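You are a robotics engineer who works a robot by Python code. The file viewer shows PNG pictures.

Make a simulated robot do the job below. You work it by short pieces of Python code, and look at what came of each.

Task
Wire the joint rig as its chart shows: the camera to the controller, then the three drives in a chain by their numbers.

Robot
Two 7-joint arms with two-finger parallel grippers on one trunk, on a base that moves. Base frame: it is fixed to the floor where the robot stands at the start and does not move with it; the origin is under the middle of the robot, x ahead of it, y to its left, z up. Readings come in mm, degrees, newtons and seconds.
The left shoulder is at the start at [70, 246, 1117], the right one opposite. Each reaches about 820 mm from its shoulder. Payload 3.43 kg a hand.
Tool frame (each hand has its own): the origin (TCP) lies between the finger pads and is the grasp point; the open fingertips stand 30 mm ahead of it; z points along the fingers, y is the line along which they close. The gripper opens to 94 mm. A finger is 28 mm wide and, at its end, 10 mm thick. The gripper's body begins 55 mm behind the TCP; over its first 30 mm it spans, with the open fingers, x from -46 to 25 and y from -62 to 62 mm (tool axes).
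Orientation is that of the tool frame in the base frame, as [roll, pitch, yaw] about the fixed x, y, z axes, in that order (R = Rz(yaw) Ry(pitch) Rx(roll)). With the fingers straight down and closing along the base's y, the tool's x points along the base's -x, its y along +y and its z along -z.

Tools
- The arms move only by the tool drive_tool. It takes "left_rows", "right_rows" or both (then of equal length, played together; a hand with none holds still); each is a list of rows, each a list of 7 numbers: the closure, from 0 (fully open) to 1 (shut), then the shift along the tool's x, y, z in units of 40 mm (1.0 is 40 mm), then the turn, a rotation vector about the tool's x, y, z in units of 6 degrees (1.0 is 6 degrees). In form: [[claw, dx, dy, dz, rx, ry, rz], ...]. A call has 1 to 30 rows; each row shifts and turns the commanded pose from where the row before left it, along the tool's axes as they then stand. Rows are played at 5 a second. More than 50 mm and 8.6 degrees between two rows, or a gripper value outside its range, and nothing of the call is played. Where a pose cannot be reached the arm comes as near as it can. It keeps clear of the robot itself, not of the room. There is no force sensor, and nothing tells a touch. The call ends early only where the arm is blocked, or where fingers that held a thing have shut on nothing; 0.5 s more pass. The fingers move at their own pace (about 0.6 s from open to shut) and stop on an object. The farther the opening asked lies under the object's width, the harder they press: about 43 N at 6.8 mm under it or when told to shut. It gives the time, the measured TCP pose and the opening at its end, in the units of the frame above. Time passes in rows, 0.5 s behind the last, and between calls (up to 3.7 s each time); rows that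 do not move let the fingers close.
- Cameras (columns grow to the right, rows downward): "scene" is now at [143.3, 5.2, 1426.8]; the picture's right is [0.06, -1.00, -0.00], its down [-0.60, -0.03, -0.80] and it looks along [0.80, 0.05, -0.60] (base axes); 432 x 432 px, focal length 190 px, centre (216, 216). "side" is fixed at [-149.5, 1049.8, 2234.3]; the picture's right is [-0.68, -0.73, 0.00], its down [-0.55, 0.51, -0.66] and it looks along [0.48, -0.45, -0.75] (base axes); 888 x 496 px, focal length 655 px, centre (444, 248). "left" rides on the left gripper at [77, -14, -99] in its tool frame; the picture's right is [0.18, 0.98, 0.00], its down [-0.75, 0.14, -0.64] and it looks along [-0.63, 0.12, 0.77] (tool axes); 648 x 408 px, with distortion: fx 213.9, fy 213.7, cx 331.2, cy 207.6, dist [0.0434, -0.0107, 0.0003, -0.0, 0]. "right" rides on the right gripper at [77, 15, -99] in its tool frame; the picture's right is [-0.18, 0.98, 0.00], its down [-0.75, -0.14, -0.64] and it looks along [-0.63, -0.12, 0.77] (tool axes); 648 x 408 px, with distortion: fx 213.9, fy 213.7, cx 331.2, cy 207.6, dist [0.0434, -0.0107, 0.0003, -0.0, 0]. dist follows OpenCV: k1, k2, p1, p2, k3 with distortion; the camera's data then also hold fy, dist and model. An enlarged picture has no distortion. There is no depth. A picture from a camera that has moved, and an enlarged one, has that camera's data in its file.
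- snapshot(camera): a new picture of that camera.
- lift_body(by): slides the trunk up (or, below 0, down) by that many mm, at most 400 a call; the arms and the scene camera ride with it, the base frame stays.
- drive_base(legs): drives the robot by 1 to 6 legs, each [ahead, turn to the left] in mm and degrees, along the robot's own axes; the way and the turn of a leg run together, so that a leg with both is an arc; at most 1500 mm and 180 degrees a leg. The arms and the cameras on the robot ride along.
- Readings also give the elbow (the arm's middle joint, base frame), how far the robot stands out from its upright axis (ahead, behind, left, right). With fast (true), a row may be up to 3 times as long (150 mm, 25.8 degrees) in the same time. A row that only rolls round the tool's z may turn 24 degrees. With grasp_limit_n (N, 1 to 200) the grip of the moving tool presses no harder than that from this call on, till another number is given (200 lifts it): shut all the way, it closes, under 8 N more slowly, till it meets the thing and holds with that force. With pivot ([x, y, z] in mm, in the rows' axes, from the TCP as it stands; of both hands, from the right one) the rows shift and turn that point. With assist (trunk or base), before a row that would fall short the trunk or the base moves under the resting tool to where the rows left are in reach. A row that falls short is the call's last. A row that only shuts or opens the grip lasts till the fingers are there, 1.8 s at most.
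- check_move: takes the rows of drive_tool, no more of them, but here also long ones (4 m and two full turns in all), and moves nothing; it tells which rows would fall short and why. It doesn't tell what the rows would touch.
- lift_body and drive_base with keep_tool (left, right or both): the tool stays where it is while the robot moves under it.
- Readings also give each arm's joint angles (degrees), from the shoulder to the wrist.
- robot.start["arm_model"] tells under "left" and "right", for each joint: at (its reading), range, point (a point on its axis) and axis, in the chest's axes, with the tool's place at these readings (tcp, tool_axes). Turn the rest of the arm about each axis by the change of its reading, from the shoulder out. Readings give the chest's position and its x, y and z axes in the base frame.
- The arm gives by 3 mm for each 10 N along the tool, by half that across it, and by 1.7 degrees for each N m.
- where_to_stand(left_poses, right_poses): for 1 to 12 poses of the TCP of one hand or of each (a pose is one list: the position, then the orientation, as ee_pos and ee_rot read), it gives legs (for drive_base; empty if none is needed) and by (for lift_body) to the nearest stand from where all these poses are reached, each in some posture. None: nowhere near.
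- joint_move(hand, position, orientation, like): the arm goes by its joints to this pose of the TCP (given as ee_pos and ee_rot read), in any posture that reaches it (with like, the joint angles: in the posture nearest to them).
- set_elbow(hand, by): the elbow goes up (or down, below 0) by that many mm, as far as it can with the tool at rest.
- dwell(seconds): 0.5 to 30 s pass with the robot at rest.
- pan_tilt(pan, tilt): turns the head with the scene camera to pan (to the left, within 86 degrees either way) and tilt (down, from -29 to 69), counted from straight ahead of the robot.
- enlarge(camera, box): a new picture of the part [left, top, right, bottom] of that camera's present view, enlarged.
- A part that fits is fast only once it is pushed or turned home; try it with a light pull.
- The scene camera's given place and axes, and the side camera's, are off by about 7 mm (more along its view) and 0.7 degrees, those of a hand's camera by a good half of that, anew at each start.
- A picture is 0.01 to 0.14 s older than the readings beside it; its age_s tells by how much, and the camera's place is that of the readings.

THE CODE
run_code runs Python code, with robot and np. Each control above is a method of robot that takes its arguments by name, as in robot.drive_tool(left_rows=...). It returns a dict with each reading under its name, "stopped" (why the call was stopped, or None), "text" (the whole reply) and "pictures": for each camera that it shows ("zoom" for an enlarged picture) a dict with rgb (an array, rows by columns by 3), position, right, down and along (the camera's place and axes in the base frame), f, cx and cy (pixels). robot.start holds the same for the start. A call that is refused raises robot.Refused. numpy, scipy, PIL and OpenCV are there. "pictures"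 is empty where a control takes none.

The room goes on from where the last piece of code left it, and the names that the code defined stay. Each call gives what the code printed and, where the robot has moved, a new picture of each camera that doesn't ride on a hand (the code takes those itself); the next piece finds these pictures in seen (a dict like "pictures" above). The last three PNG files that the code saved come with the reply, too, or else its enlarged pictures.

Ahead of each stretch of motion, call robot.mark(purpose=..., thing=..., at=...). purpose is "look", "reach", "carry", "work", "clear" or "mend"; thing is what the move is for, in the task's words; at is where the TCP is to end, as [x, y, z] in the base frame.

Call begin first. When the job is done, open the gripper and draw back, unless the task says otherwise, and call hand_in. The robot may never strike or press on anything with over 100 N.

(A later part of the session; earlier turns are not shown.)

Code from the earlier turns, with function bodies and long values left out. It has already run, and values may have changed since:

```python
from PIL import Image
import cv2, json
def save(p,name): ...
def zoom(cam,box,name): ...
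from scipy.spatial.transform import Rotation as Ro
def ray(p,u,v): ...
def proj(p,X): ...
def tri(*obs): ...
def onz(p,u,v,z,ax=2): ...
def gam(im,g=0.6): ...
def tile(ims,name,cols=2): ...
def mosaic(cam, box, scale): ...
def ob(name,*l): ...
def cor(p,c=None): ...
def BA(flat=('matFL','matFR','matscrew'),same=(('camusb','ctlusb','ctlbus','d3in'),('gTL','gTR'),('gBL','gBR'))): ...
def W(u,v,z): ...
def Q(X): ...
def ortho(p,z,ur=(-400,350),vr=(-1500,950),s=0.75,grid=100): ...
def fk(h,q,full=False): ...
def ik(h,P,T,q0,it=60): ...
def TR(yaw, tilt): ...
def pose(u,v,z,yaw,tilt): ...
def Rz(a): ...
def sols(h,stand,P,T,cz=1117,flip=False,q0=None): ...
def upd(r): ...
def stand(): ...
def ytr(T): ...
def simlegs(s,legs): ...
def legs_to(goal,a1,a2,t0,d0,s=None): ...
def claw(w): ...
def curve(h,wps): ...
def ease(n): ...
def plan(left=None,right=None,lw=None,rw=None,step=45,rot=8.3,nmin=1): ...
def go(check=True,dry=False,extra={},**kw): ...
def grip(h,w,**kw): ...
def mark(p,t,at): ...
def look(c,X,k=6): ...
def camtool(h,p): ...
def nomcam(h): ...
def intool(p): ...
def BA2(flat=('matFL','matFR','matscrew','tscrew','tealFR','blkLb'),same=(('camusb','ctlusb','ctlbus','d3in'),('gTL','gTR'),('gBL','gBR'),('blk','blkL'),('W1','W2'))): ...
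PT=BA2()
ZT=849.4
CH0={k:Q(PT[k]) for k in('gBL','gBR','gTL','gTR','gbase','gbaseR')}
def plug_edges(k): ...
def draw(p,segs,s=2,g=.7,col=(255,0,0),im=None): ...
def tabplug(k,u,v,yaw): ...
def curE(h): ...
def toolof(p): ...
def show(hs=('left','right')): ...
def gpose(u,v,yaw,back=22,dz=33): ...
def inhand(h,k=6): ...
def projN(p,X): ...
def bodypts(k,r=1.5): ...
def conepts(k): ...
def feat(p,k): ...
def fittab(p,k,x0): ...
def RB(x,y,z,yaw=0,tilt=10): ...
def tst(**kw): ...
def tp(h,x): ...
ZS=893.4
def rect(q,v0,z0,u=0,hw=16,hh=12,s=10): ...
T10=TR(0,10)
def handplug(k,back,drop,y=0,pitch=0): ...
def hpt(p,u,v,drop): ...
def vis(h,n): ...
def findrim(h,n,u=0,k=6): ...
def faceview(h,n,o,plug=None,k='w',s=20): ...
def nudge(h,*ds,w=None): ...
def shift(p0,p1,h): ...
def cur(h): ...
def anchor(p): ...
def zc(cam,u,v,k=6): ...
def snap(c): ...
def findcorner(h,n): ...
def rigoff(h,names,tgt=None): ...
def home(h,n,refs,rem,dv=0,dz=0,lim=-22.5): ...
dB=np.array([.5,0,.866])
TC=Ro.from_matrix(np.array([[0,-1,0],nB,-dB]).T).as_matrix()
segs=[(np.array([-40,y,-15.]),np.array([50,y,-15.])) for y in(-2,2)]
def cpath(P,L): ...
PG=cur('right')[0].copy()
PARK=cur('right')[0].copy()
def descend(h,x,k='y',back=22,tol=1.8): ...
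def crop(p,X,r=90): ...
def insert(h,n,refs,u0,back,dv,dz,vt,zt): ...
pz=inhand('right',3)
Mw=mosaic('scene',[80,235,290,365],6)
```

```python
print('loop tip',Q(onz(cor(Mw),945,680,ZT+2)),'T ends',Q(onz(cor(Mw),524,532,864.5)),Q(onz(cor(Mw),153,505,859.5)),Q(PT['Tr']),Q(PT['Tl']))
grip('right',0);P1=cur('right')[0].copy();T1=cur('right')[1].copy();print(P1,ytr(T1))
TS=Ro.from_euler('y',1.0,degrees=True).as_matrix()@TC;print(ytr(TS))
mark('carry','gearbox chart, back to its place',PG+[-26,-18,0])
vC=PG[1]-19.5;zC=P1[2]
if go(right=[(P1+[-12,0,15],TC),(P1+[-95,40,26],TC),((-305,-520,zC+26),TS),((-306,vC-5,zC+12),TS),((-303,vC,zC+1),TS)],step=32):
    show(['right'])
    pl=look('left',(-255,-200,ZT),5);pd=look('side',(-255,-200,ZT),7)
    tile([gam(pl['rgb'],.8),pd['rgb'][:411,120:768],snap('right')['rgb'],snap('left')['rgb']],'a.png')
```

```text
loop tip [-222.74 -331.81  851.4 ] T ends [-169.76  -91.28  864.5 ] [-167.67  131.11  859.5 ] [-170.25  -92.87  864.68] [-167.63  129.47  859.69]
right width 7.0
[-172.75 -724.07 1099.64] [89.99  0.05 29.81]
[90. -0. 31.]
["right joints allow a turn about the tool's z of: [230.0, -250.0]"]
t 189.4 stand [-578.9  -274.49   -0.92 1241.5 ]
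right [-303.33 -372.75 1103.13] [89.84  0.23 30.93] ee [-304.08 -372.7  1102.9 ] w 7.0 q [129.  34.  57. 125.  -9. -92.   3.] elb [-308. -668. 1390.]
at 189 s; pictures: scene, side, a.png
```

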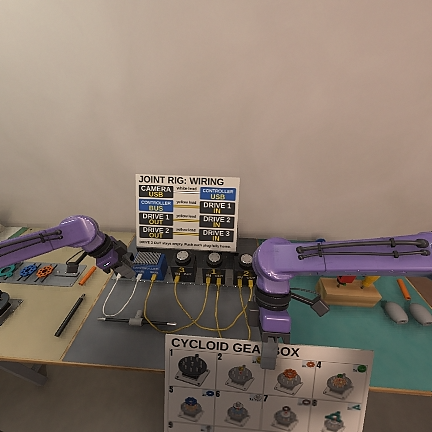

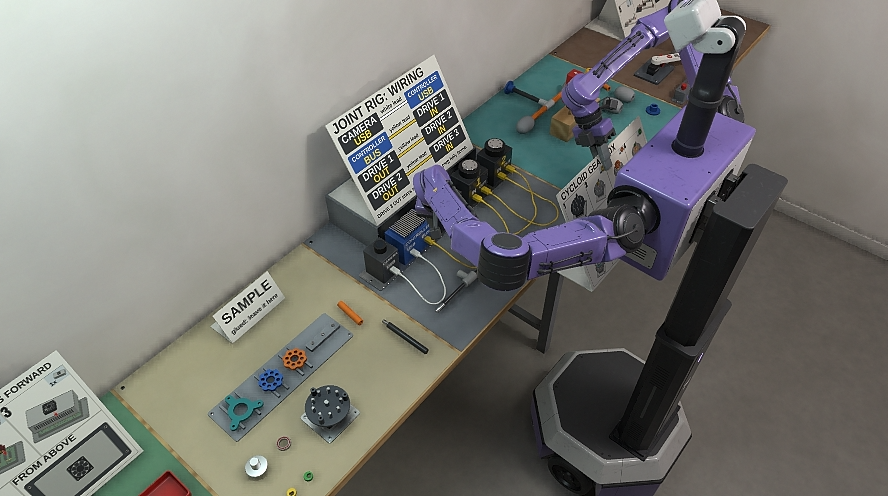

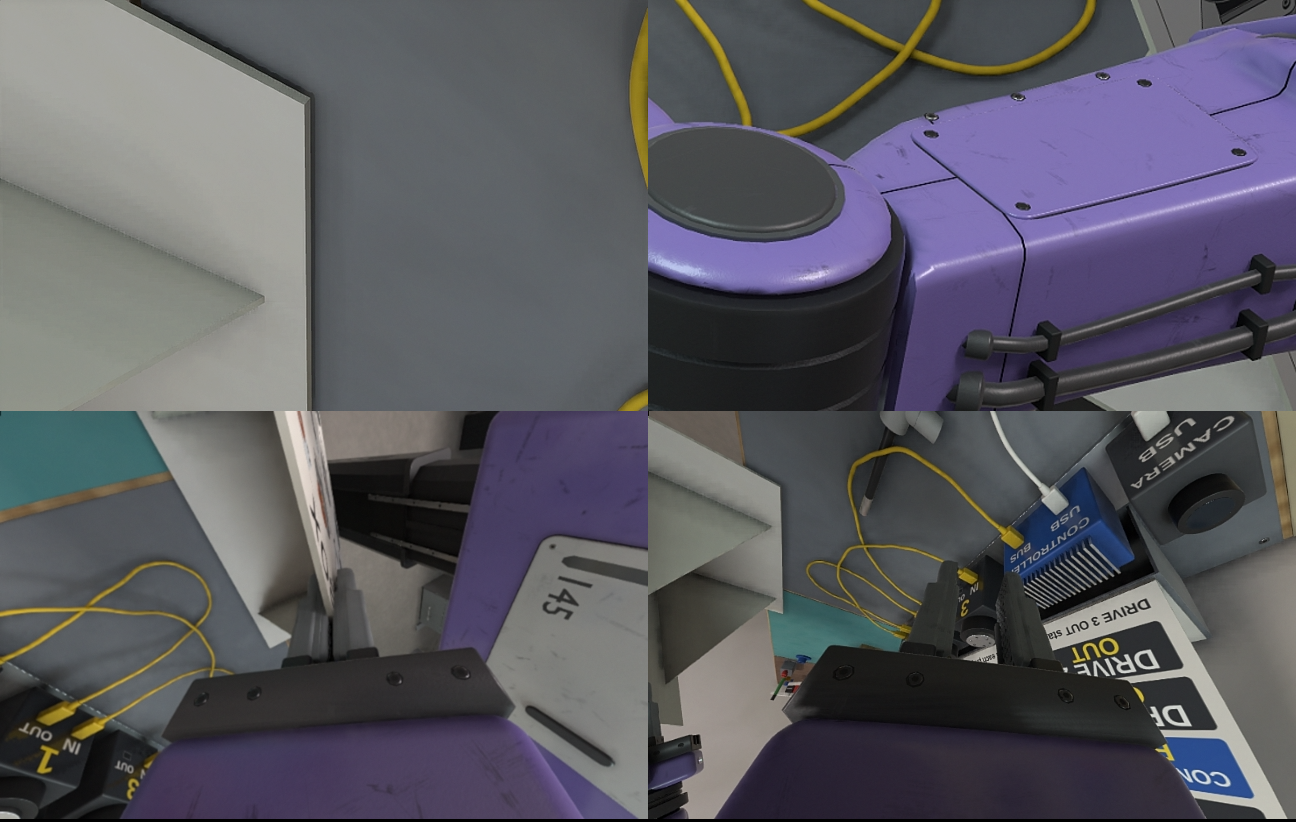

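```python
if go(right=[((-288,vC,zC+.9),TS),((-195,vC,zC+.9),TS)],step=14):
    show(['right'])
    pl=look('left',(-130,-260,ZT+20),2.5);pd=look('side',(-100,-280,ZT+20),5)
    tile([gam(pl['rgb'],.8),pd['rgb'][:411,120:768],snap('right')['rgb'],snap('left')['rgb']],'a.png')
```

```text
["right joints allow a turn about the tool's z of: [200.0, -230.0]"]
t 192.0 stand [-579.66 -274.09   -0.92 1241.1 ]
right [-196.48 -376.04 1101.59] [90.08 -0.07 31.89] ee [-196.96 -375.9  1101.5 ] w 7.0 q [ 122.   27.   56.  101.   -4. -105.   -3.] elb [-277. -634. 1372.]
at 192 s; pictures: scene, side, a.png
```

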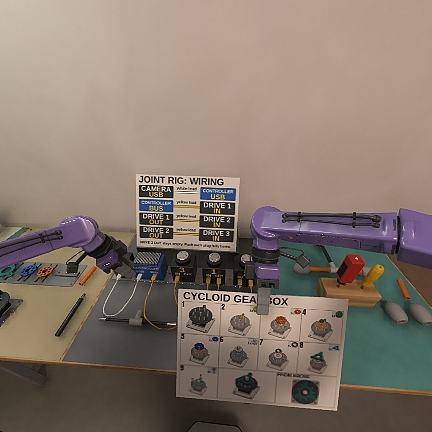

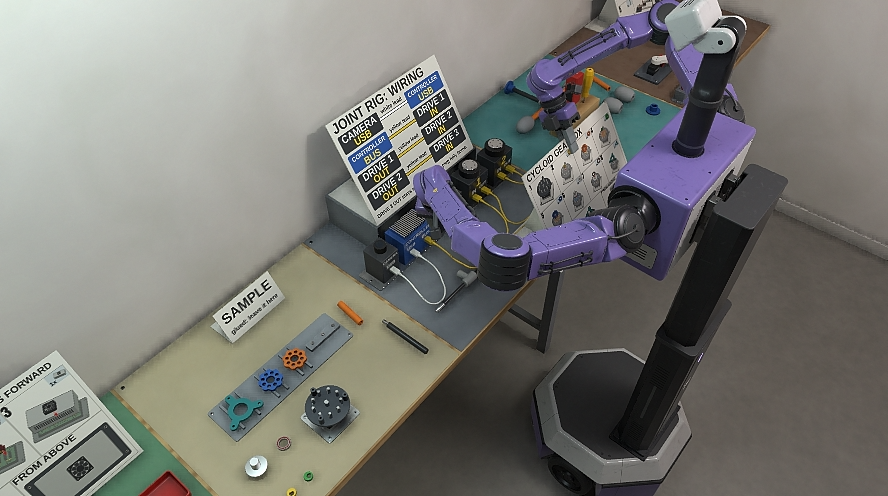

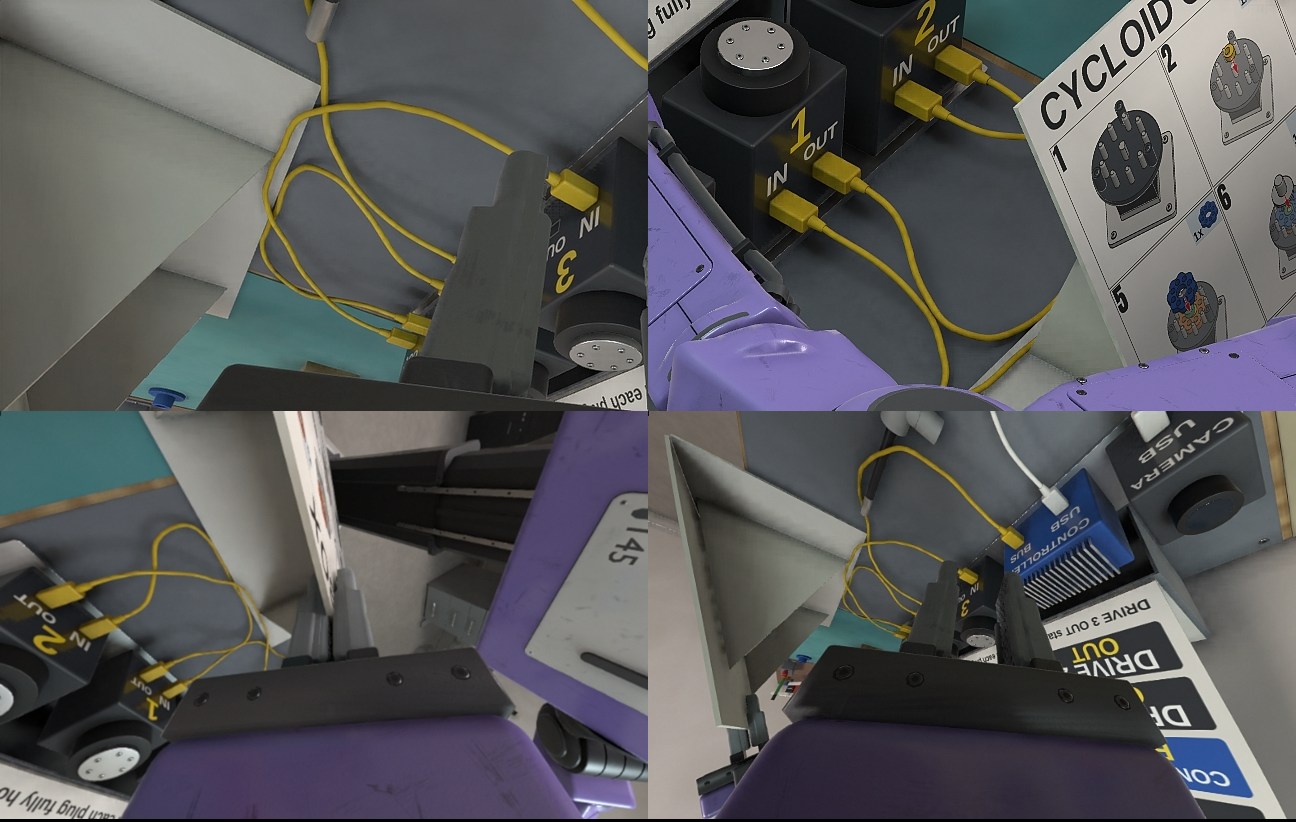

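```python
def watch():
    show(['right'])
    pl=look('left',(-110,-200,ZT+20),2.5);pd=look('side',(-60,-280,ZT+20),5);ps=look('scene',(-130,-50,ZT+20),3.5)
    tile([gam(pl['rgb'],.8),pd['rgb'][:411,120:768],snap('right')['rgb'],ps['rgb']],'a.png');return ps
nudge('right',(8,0,.3),(12,0,0),(12,0,0),(12,0,0),(8,0,0));ps=watch()
```

```text
t 193.5 stand [-580.67 -274.86   -0.92 1241.9 ]
right [-144.85 -375.84 1103.36] [90.14  0.08 32.56] ee [-145.53 -376.1  1103.3 ] w 7.0 q [ 119.   21.   55.   87.    1. -112.   -6.] elb [-263. -610. 1360.]
at 194 s; pictures: scene, side, a.png
```

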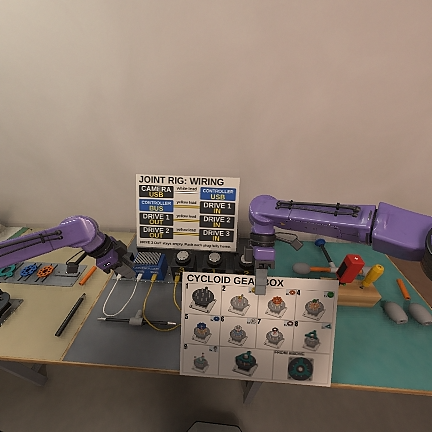

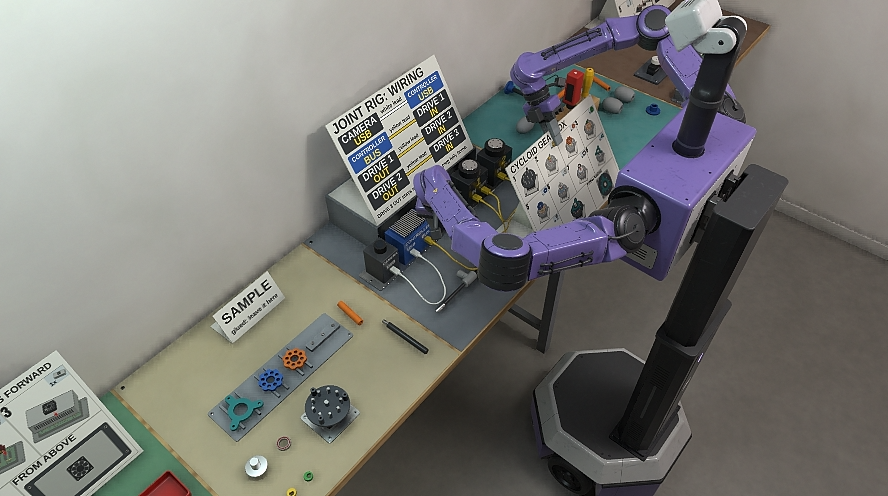

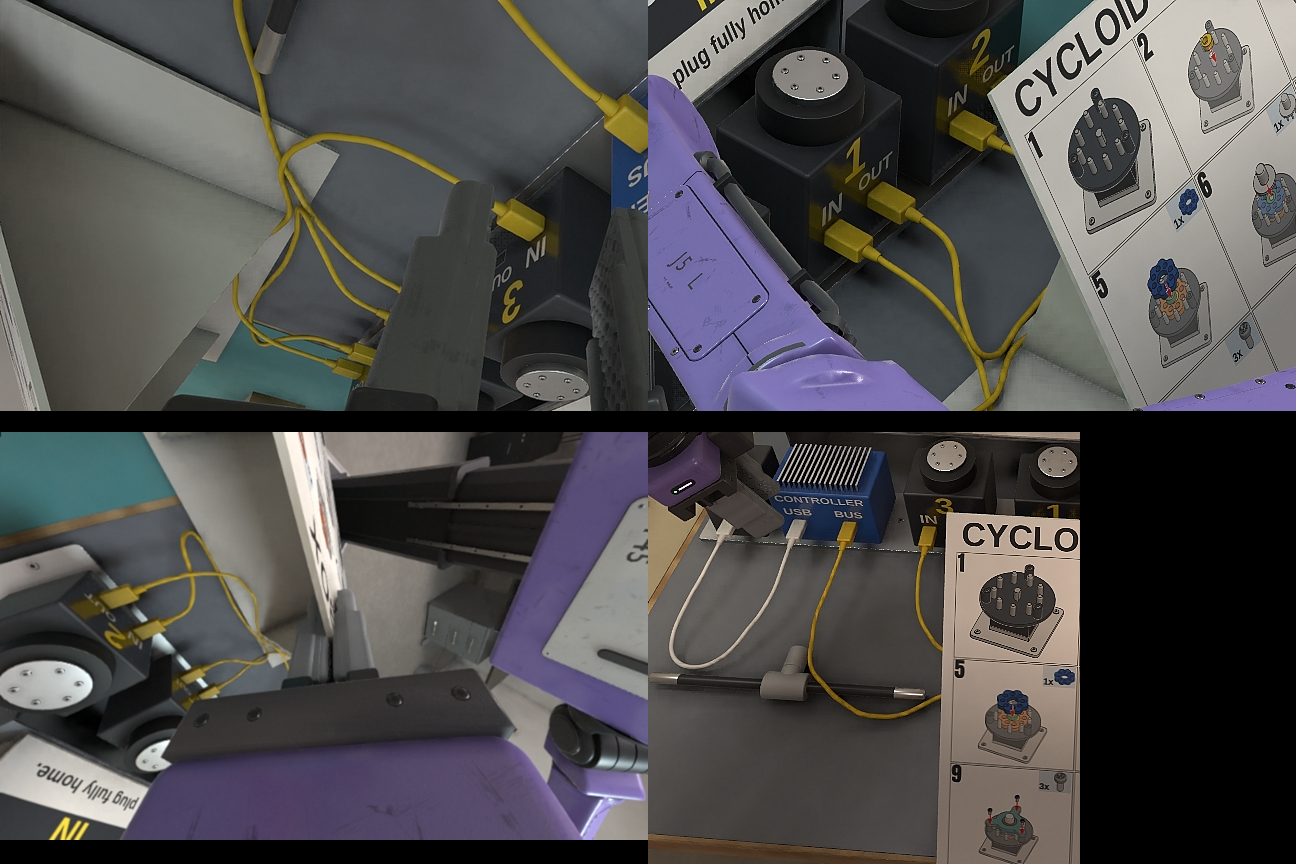

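```python
P,T=cur('right')
go(right=[(P+[45,4.5,0],Ro.from_euler('y',-1.2,degrees=True).as_matrix()@T)],step=10);ps=watch()
```

```text
["right joints allow a turn about the tool's z of: [210.0, -210.0]"]
t 195.4 stand [-578.64 -276.34   -0.92 1241.  ]
right [ -98.24 -369.26 1101.2 ] [89.99 -0.06 30.18] ee [ -99.12 -369.28 1100.5 ] w 6.9 q [ 115.   16.   55.   74.    2. -117.   -8.] elb [-248. -581. 1348.]
at 195 s; pictures: scene, side, a.png
```

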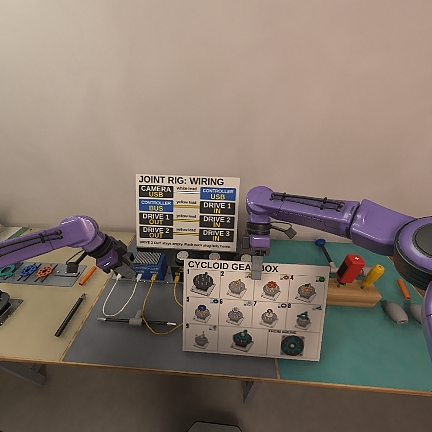

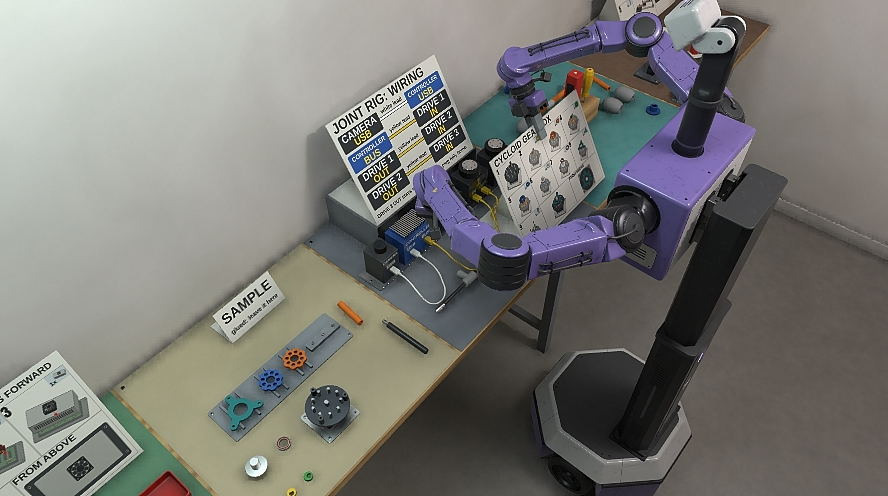

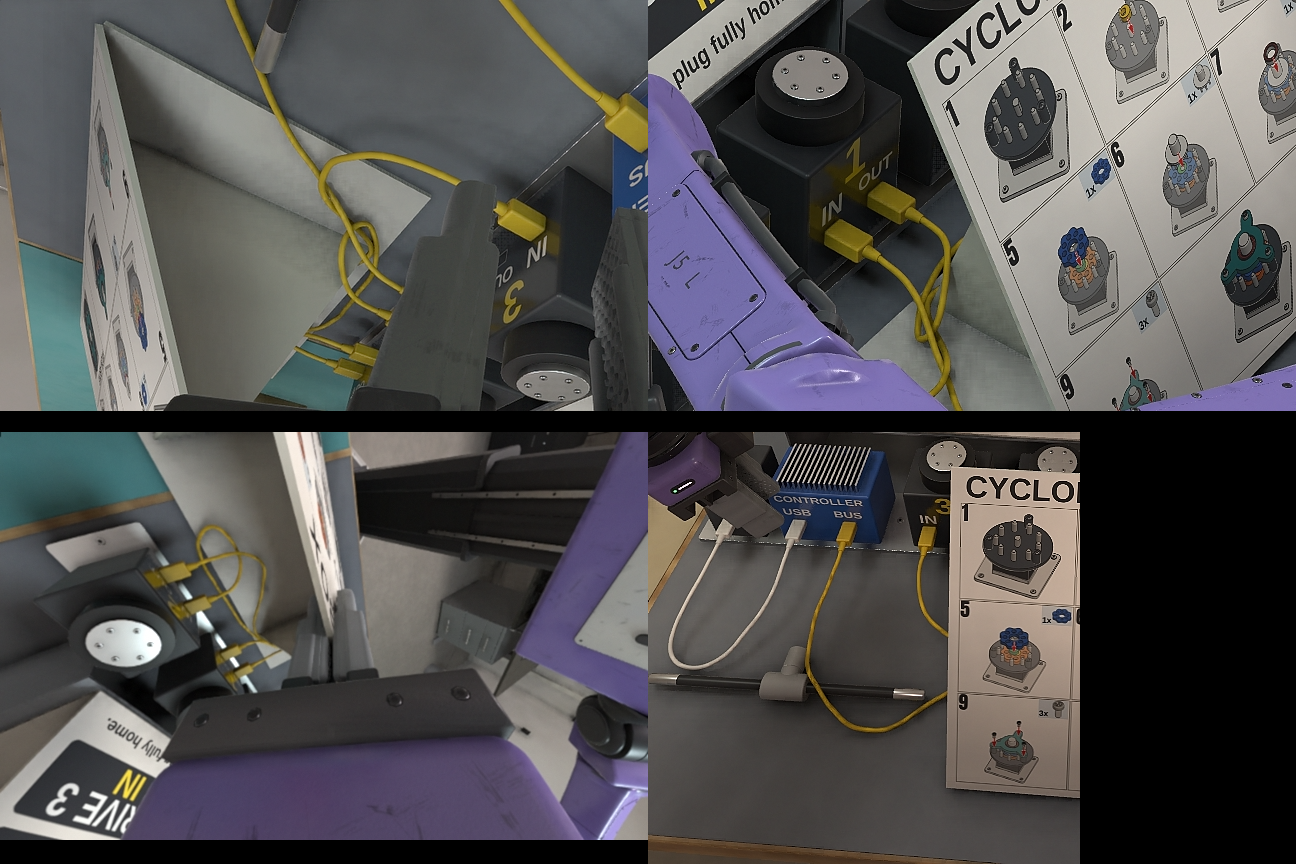

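```python
P,T=cur('right');mark('clear','gearbox chart',P+85*dB)
grip('right',44)
go(right=[(P+85*dB,TC)],rw=60);show()
Mc=mosaic('scene',[170,245,340,375],5)
cs=[CH0[k]+[-31,-11.5,0] for k in('gBL','gBR','gTR','gTL')]
Image.fromarray(draw(cor(Mc),[(W(*cs[i]),W(*cs[(i+1)%4])) for i in range(4)],s=1,g=1)).save('a.png')
a=[look('right',(-30,-365,ZS),5),look('right',(-25,-240,ZS),7),look('left',(-15,30,ZS),4),look('left',(-15,-94,ZS),8)]
tile([gam(p['rgb'],.7) for p in a],'b.png')
```

```text
right width 43.9
["right joints allow a turn about the tool's z of: [200.0, -200.0]"]
t 197.1 stand [-578.88 -276.61   -0.92 1241.  ]
left [ -83.81   38.4  1051.86] [-61.77  19.63  -0.09] ee [ -83.68   38.36 1052.2 ] w 29.5 q [138.  70.  33. 109. -48. -70. -17.] elb [-408.  238. 1308.]
right [ -56.51 -371.48 1174.34] [89.93 -0.1  29.82] ee [ -56.94 -371.48 1174.2 ] w 60.2 q [ 118.    8.   53.   56.   20. -136.   -3.] elb [-250. -541. 1364.]
at 197 s; pictures: scene, side, a.png, b.png
```

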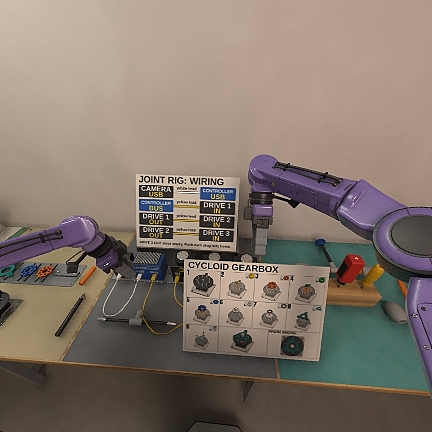

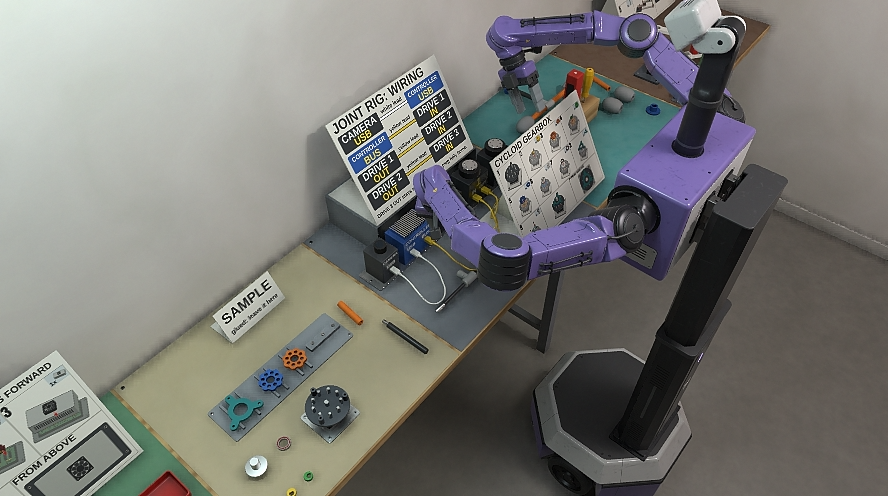

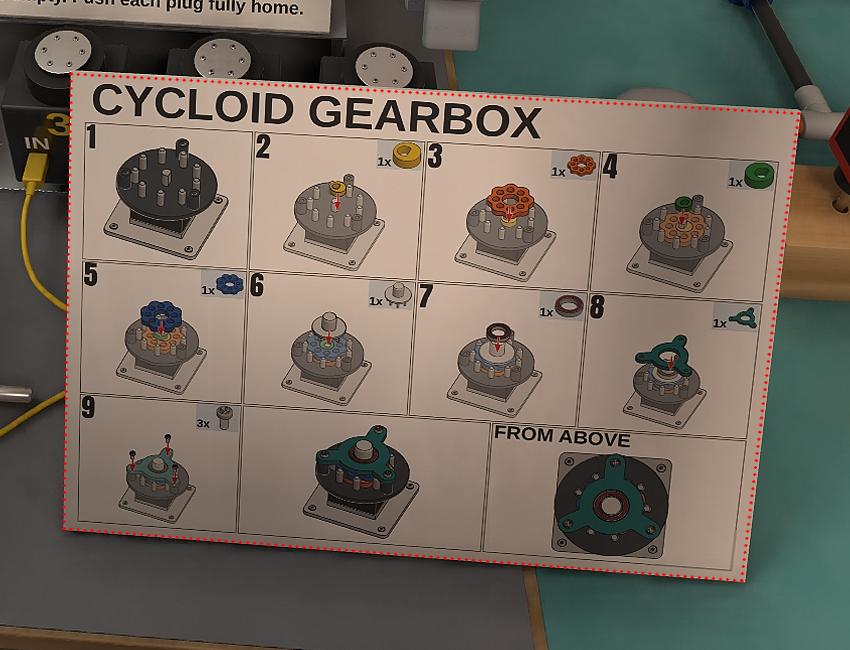

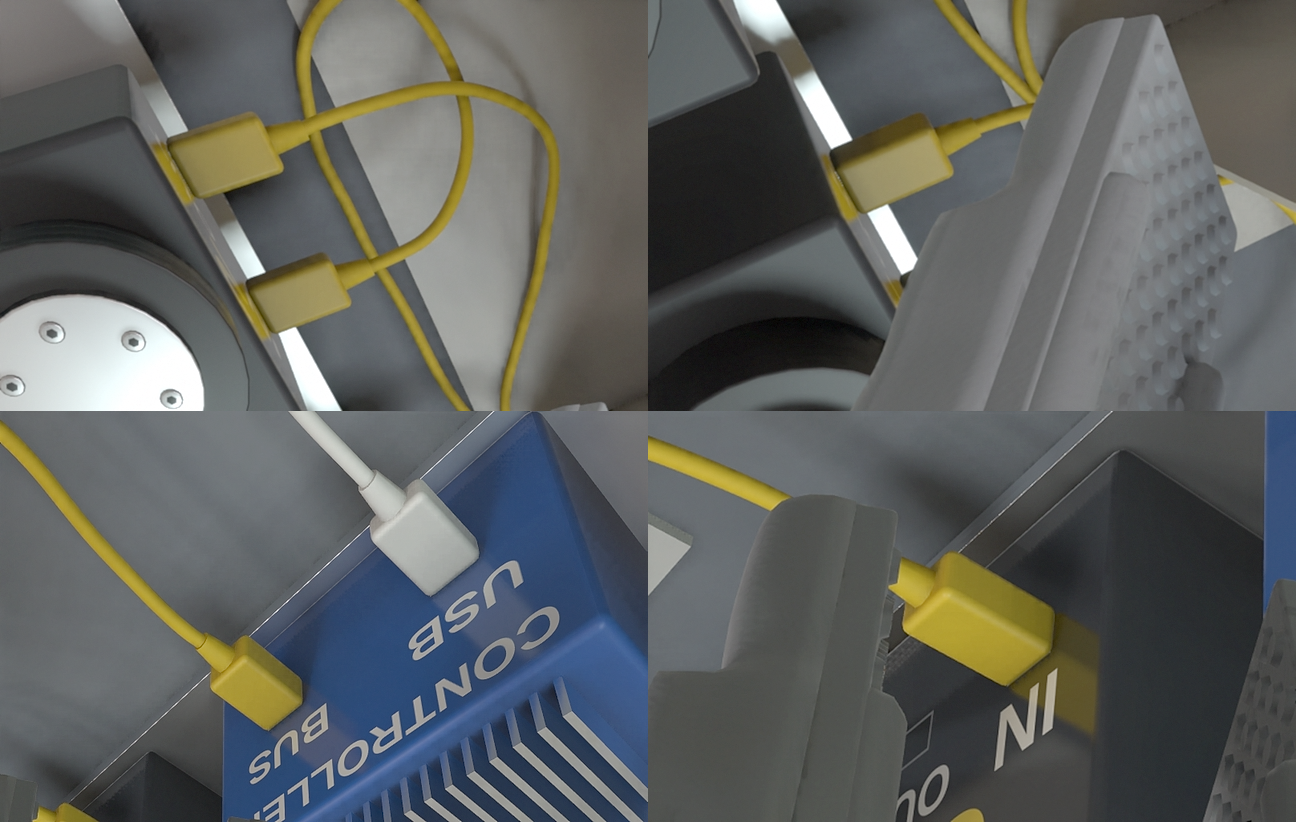

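```python
mark('clear','joint rig',(-170,-430,1260))
go(left=[((-190,70,1130),TR(-62,15))],right=[((-75,-385,1225),TC),((-170,-430,1260),Ro.from_euler('y',-15,degrees=True).as_matrix()@TC)],lw=94,rw=94);show()
S1=snap('side');A=robot.start['pictures']['side']['rgb']
tile([cv2.resize((A//2+S1['rgb']//2),None,fx=1.8,fy=1.8)],'a.png',1)
a=[look('side',(-15,-240,ZS),12),look('side',(-15,100,ZS),12)]
tile([gam(p['rgb'],.7) for p in a],'b.png')
Mw2=mosaic('scene',[0,235,200,365],5);save(Mw2,'c.png');print([proj(cor(Mw2),PT[k]) for k in('Tl','Tr')])
```

```text
["left joints allow a turn about the tool's z of: [190.0, -160.0]", "right joints allow a turn about the tool's z of: [210.0, -220.0]"]
t 198.9 stand [-578.63 -276.24   -0.92 1241.5 ]
left [-191.49   72.24 1129.53] [-62.25  15.18   0.02] ee [-191.48   71.91 1129.9 ] w 93.9 q [ 152.  101.   46.  127.  -40. -118.   11.] elb [-498.  256. 1206.]
right [-168.69 -427.84 1260.51] [89.85 -0.09 14.99] ee [-169.35 -427.6  1259.9 ] w 94.0 q [ 142.   36.   60.   99.    4. -122.    4.] elb [-348. -670. 1429.]
[array([530.6 , 421.65]), array([839.3 , 445.03])]
at 199 s; pictures: scene, side, a.png, b.png, c.png
```

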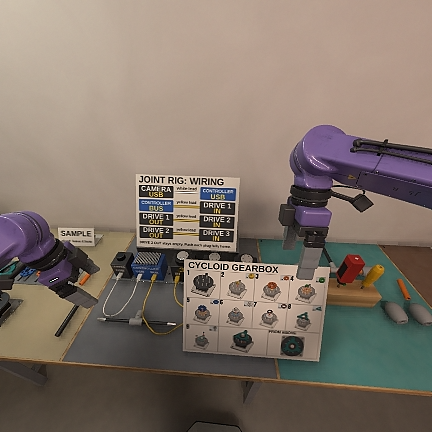

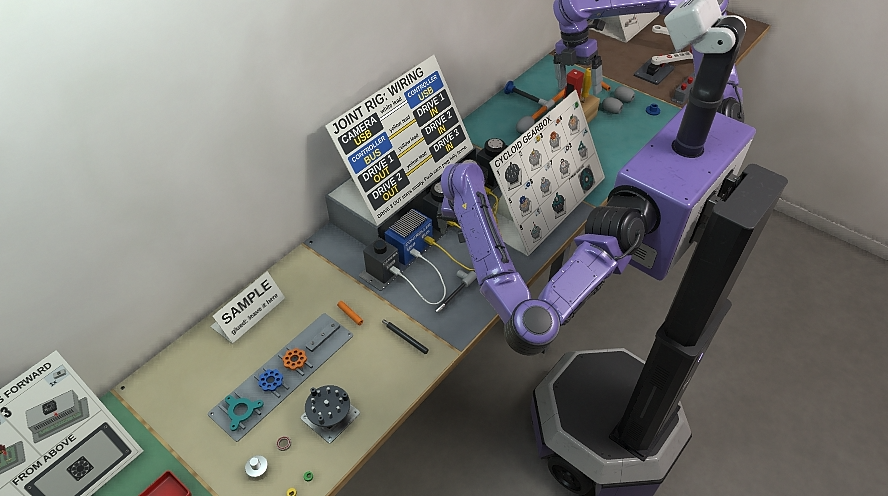

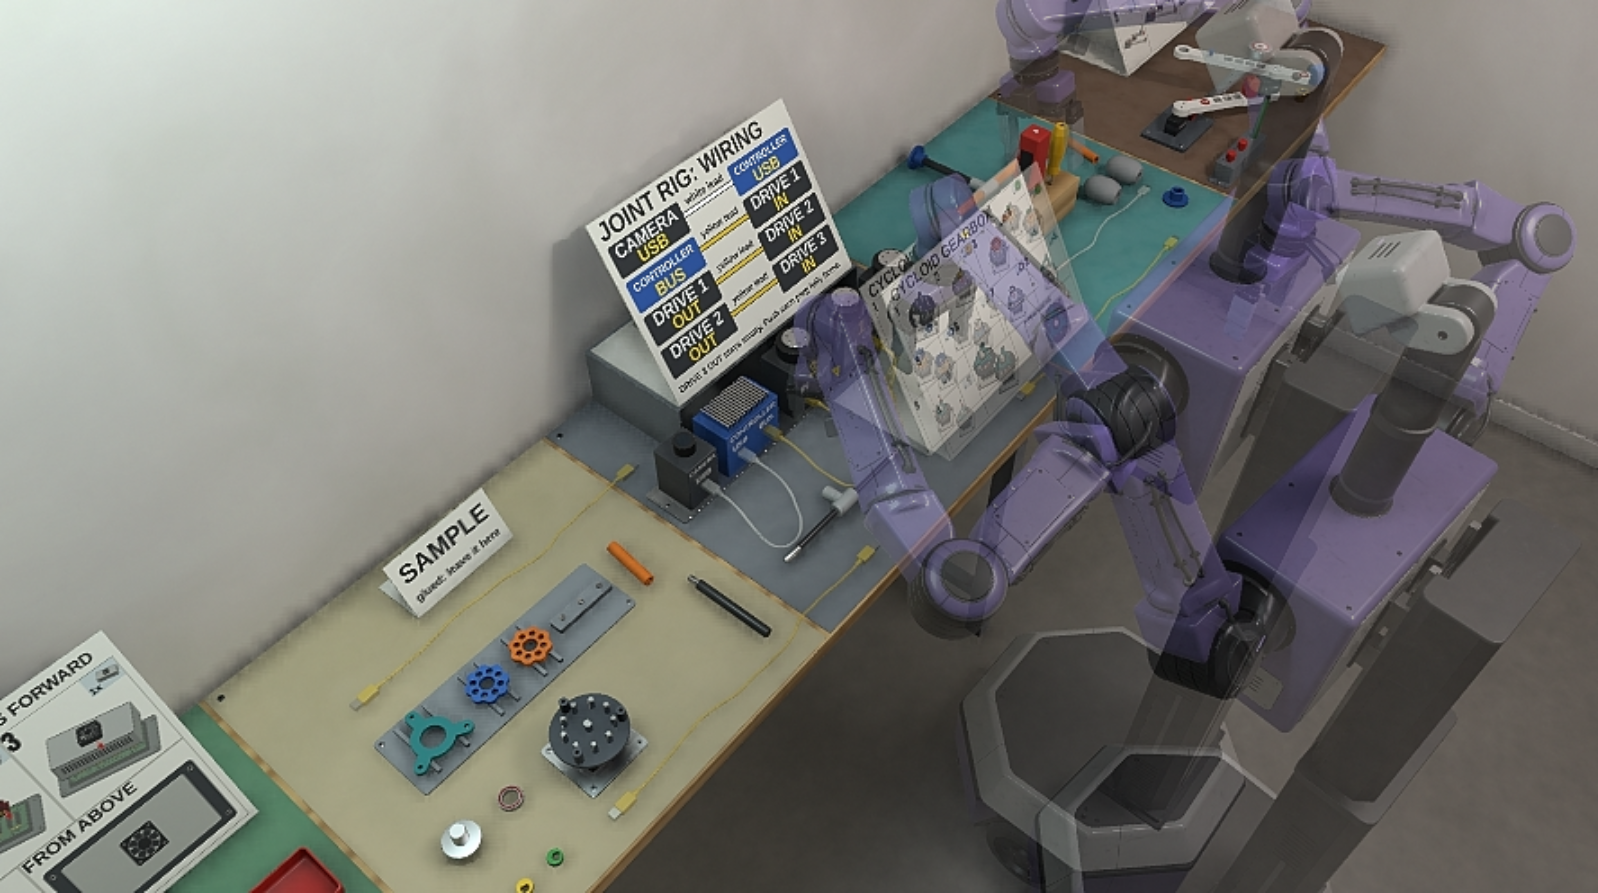

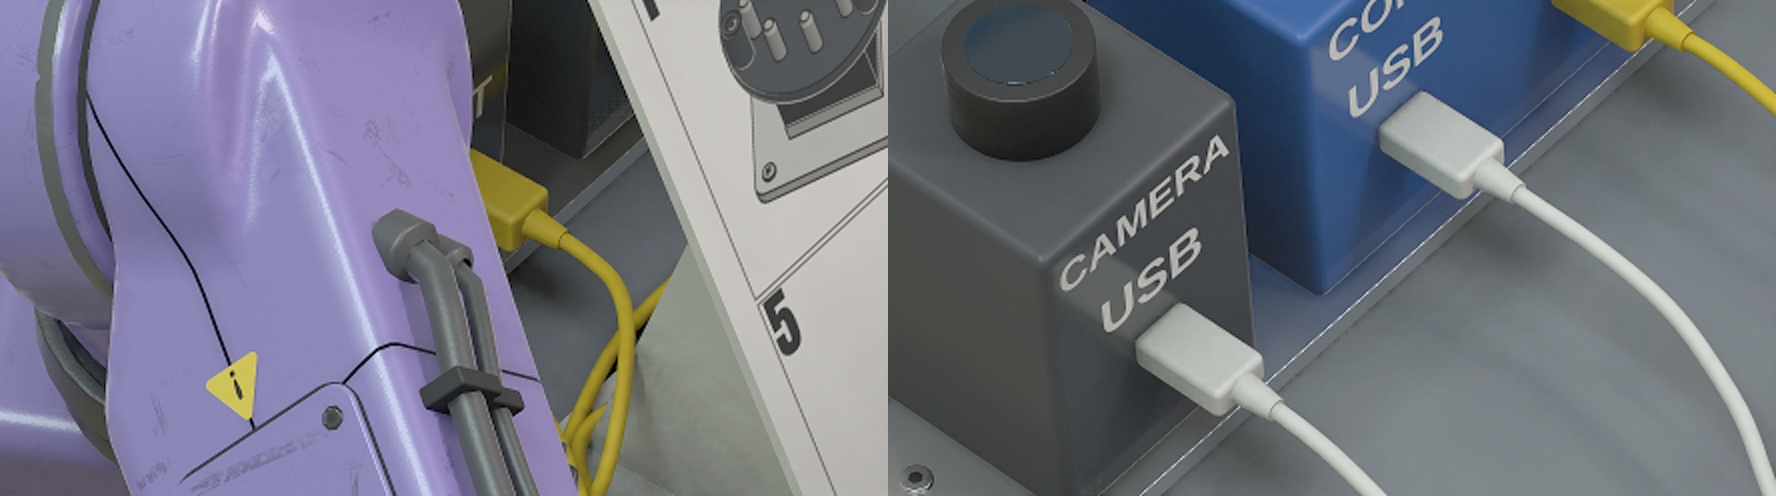

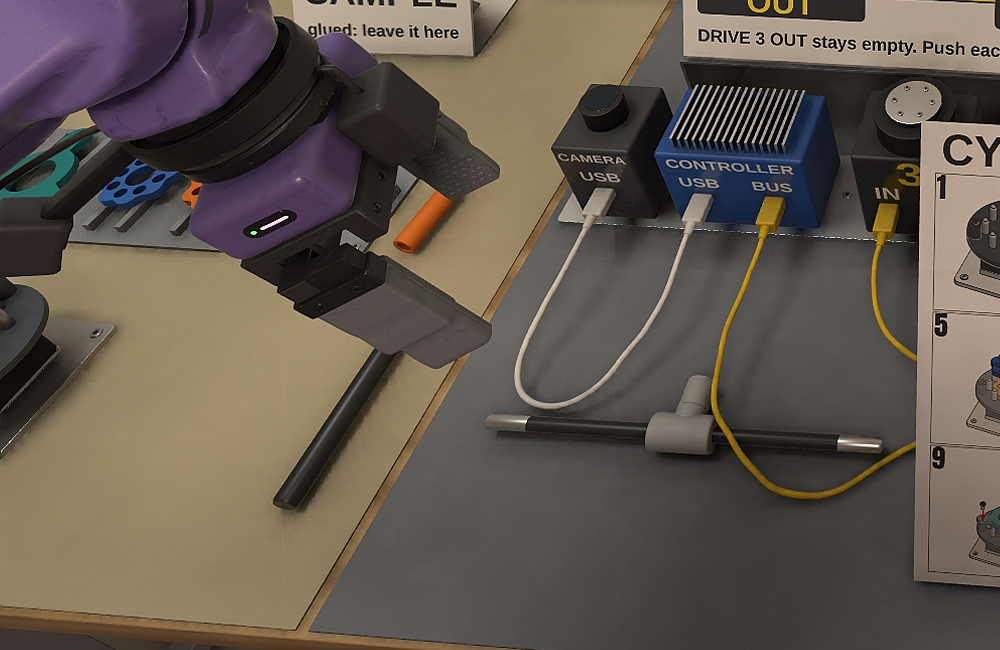

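Request:
hand_in()

```text
Handed in.
```

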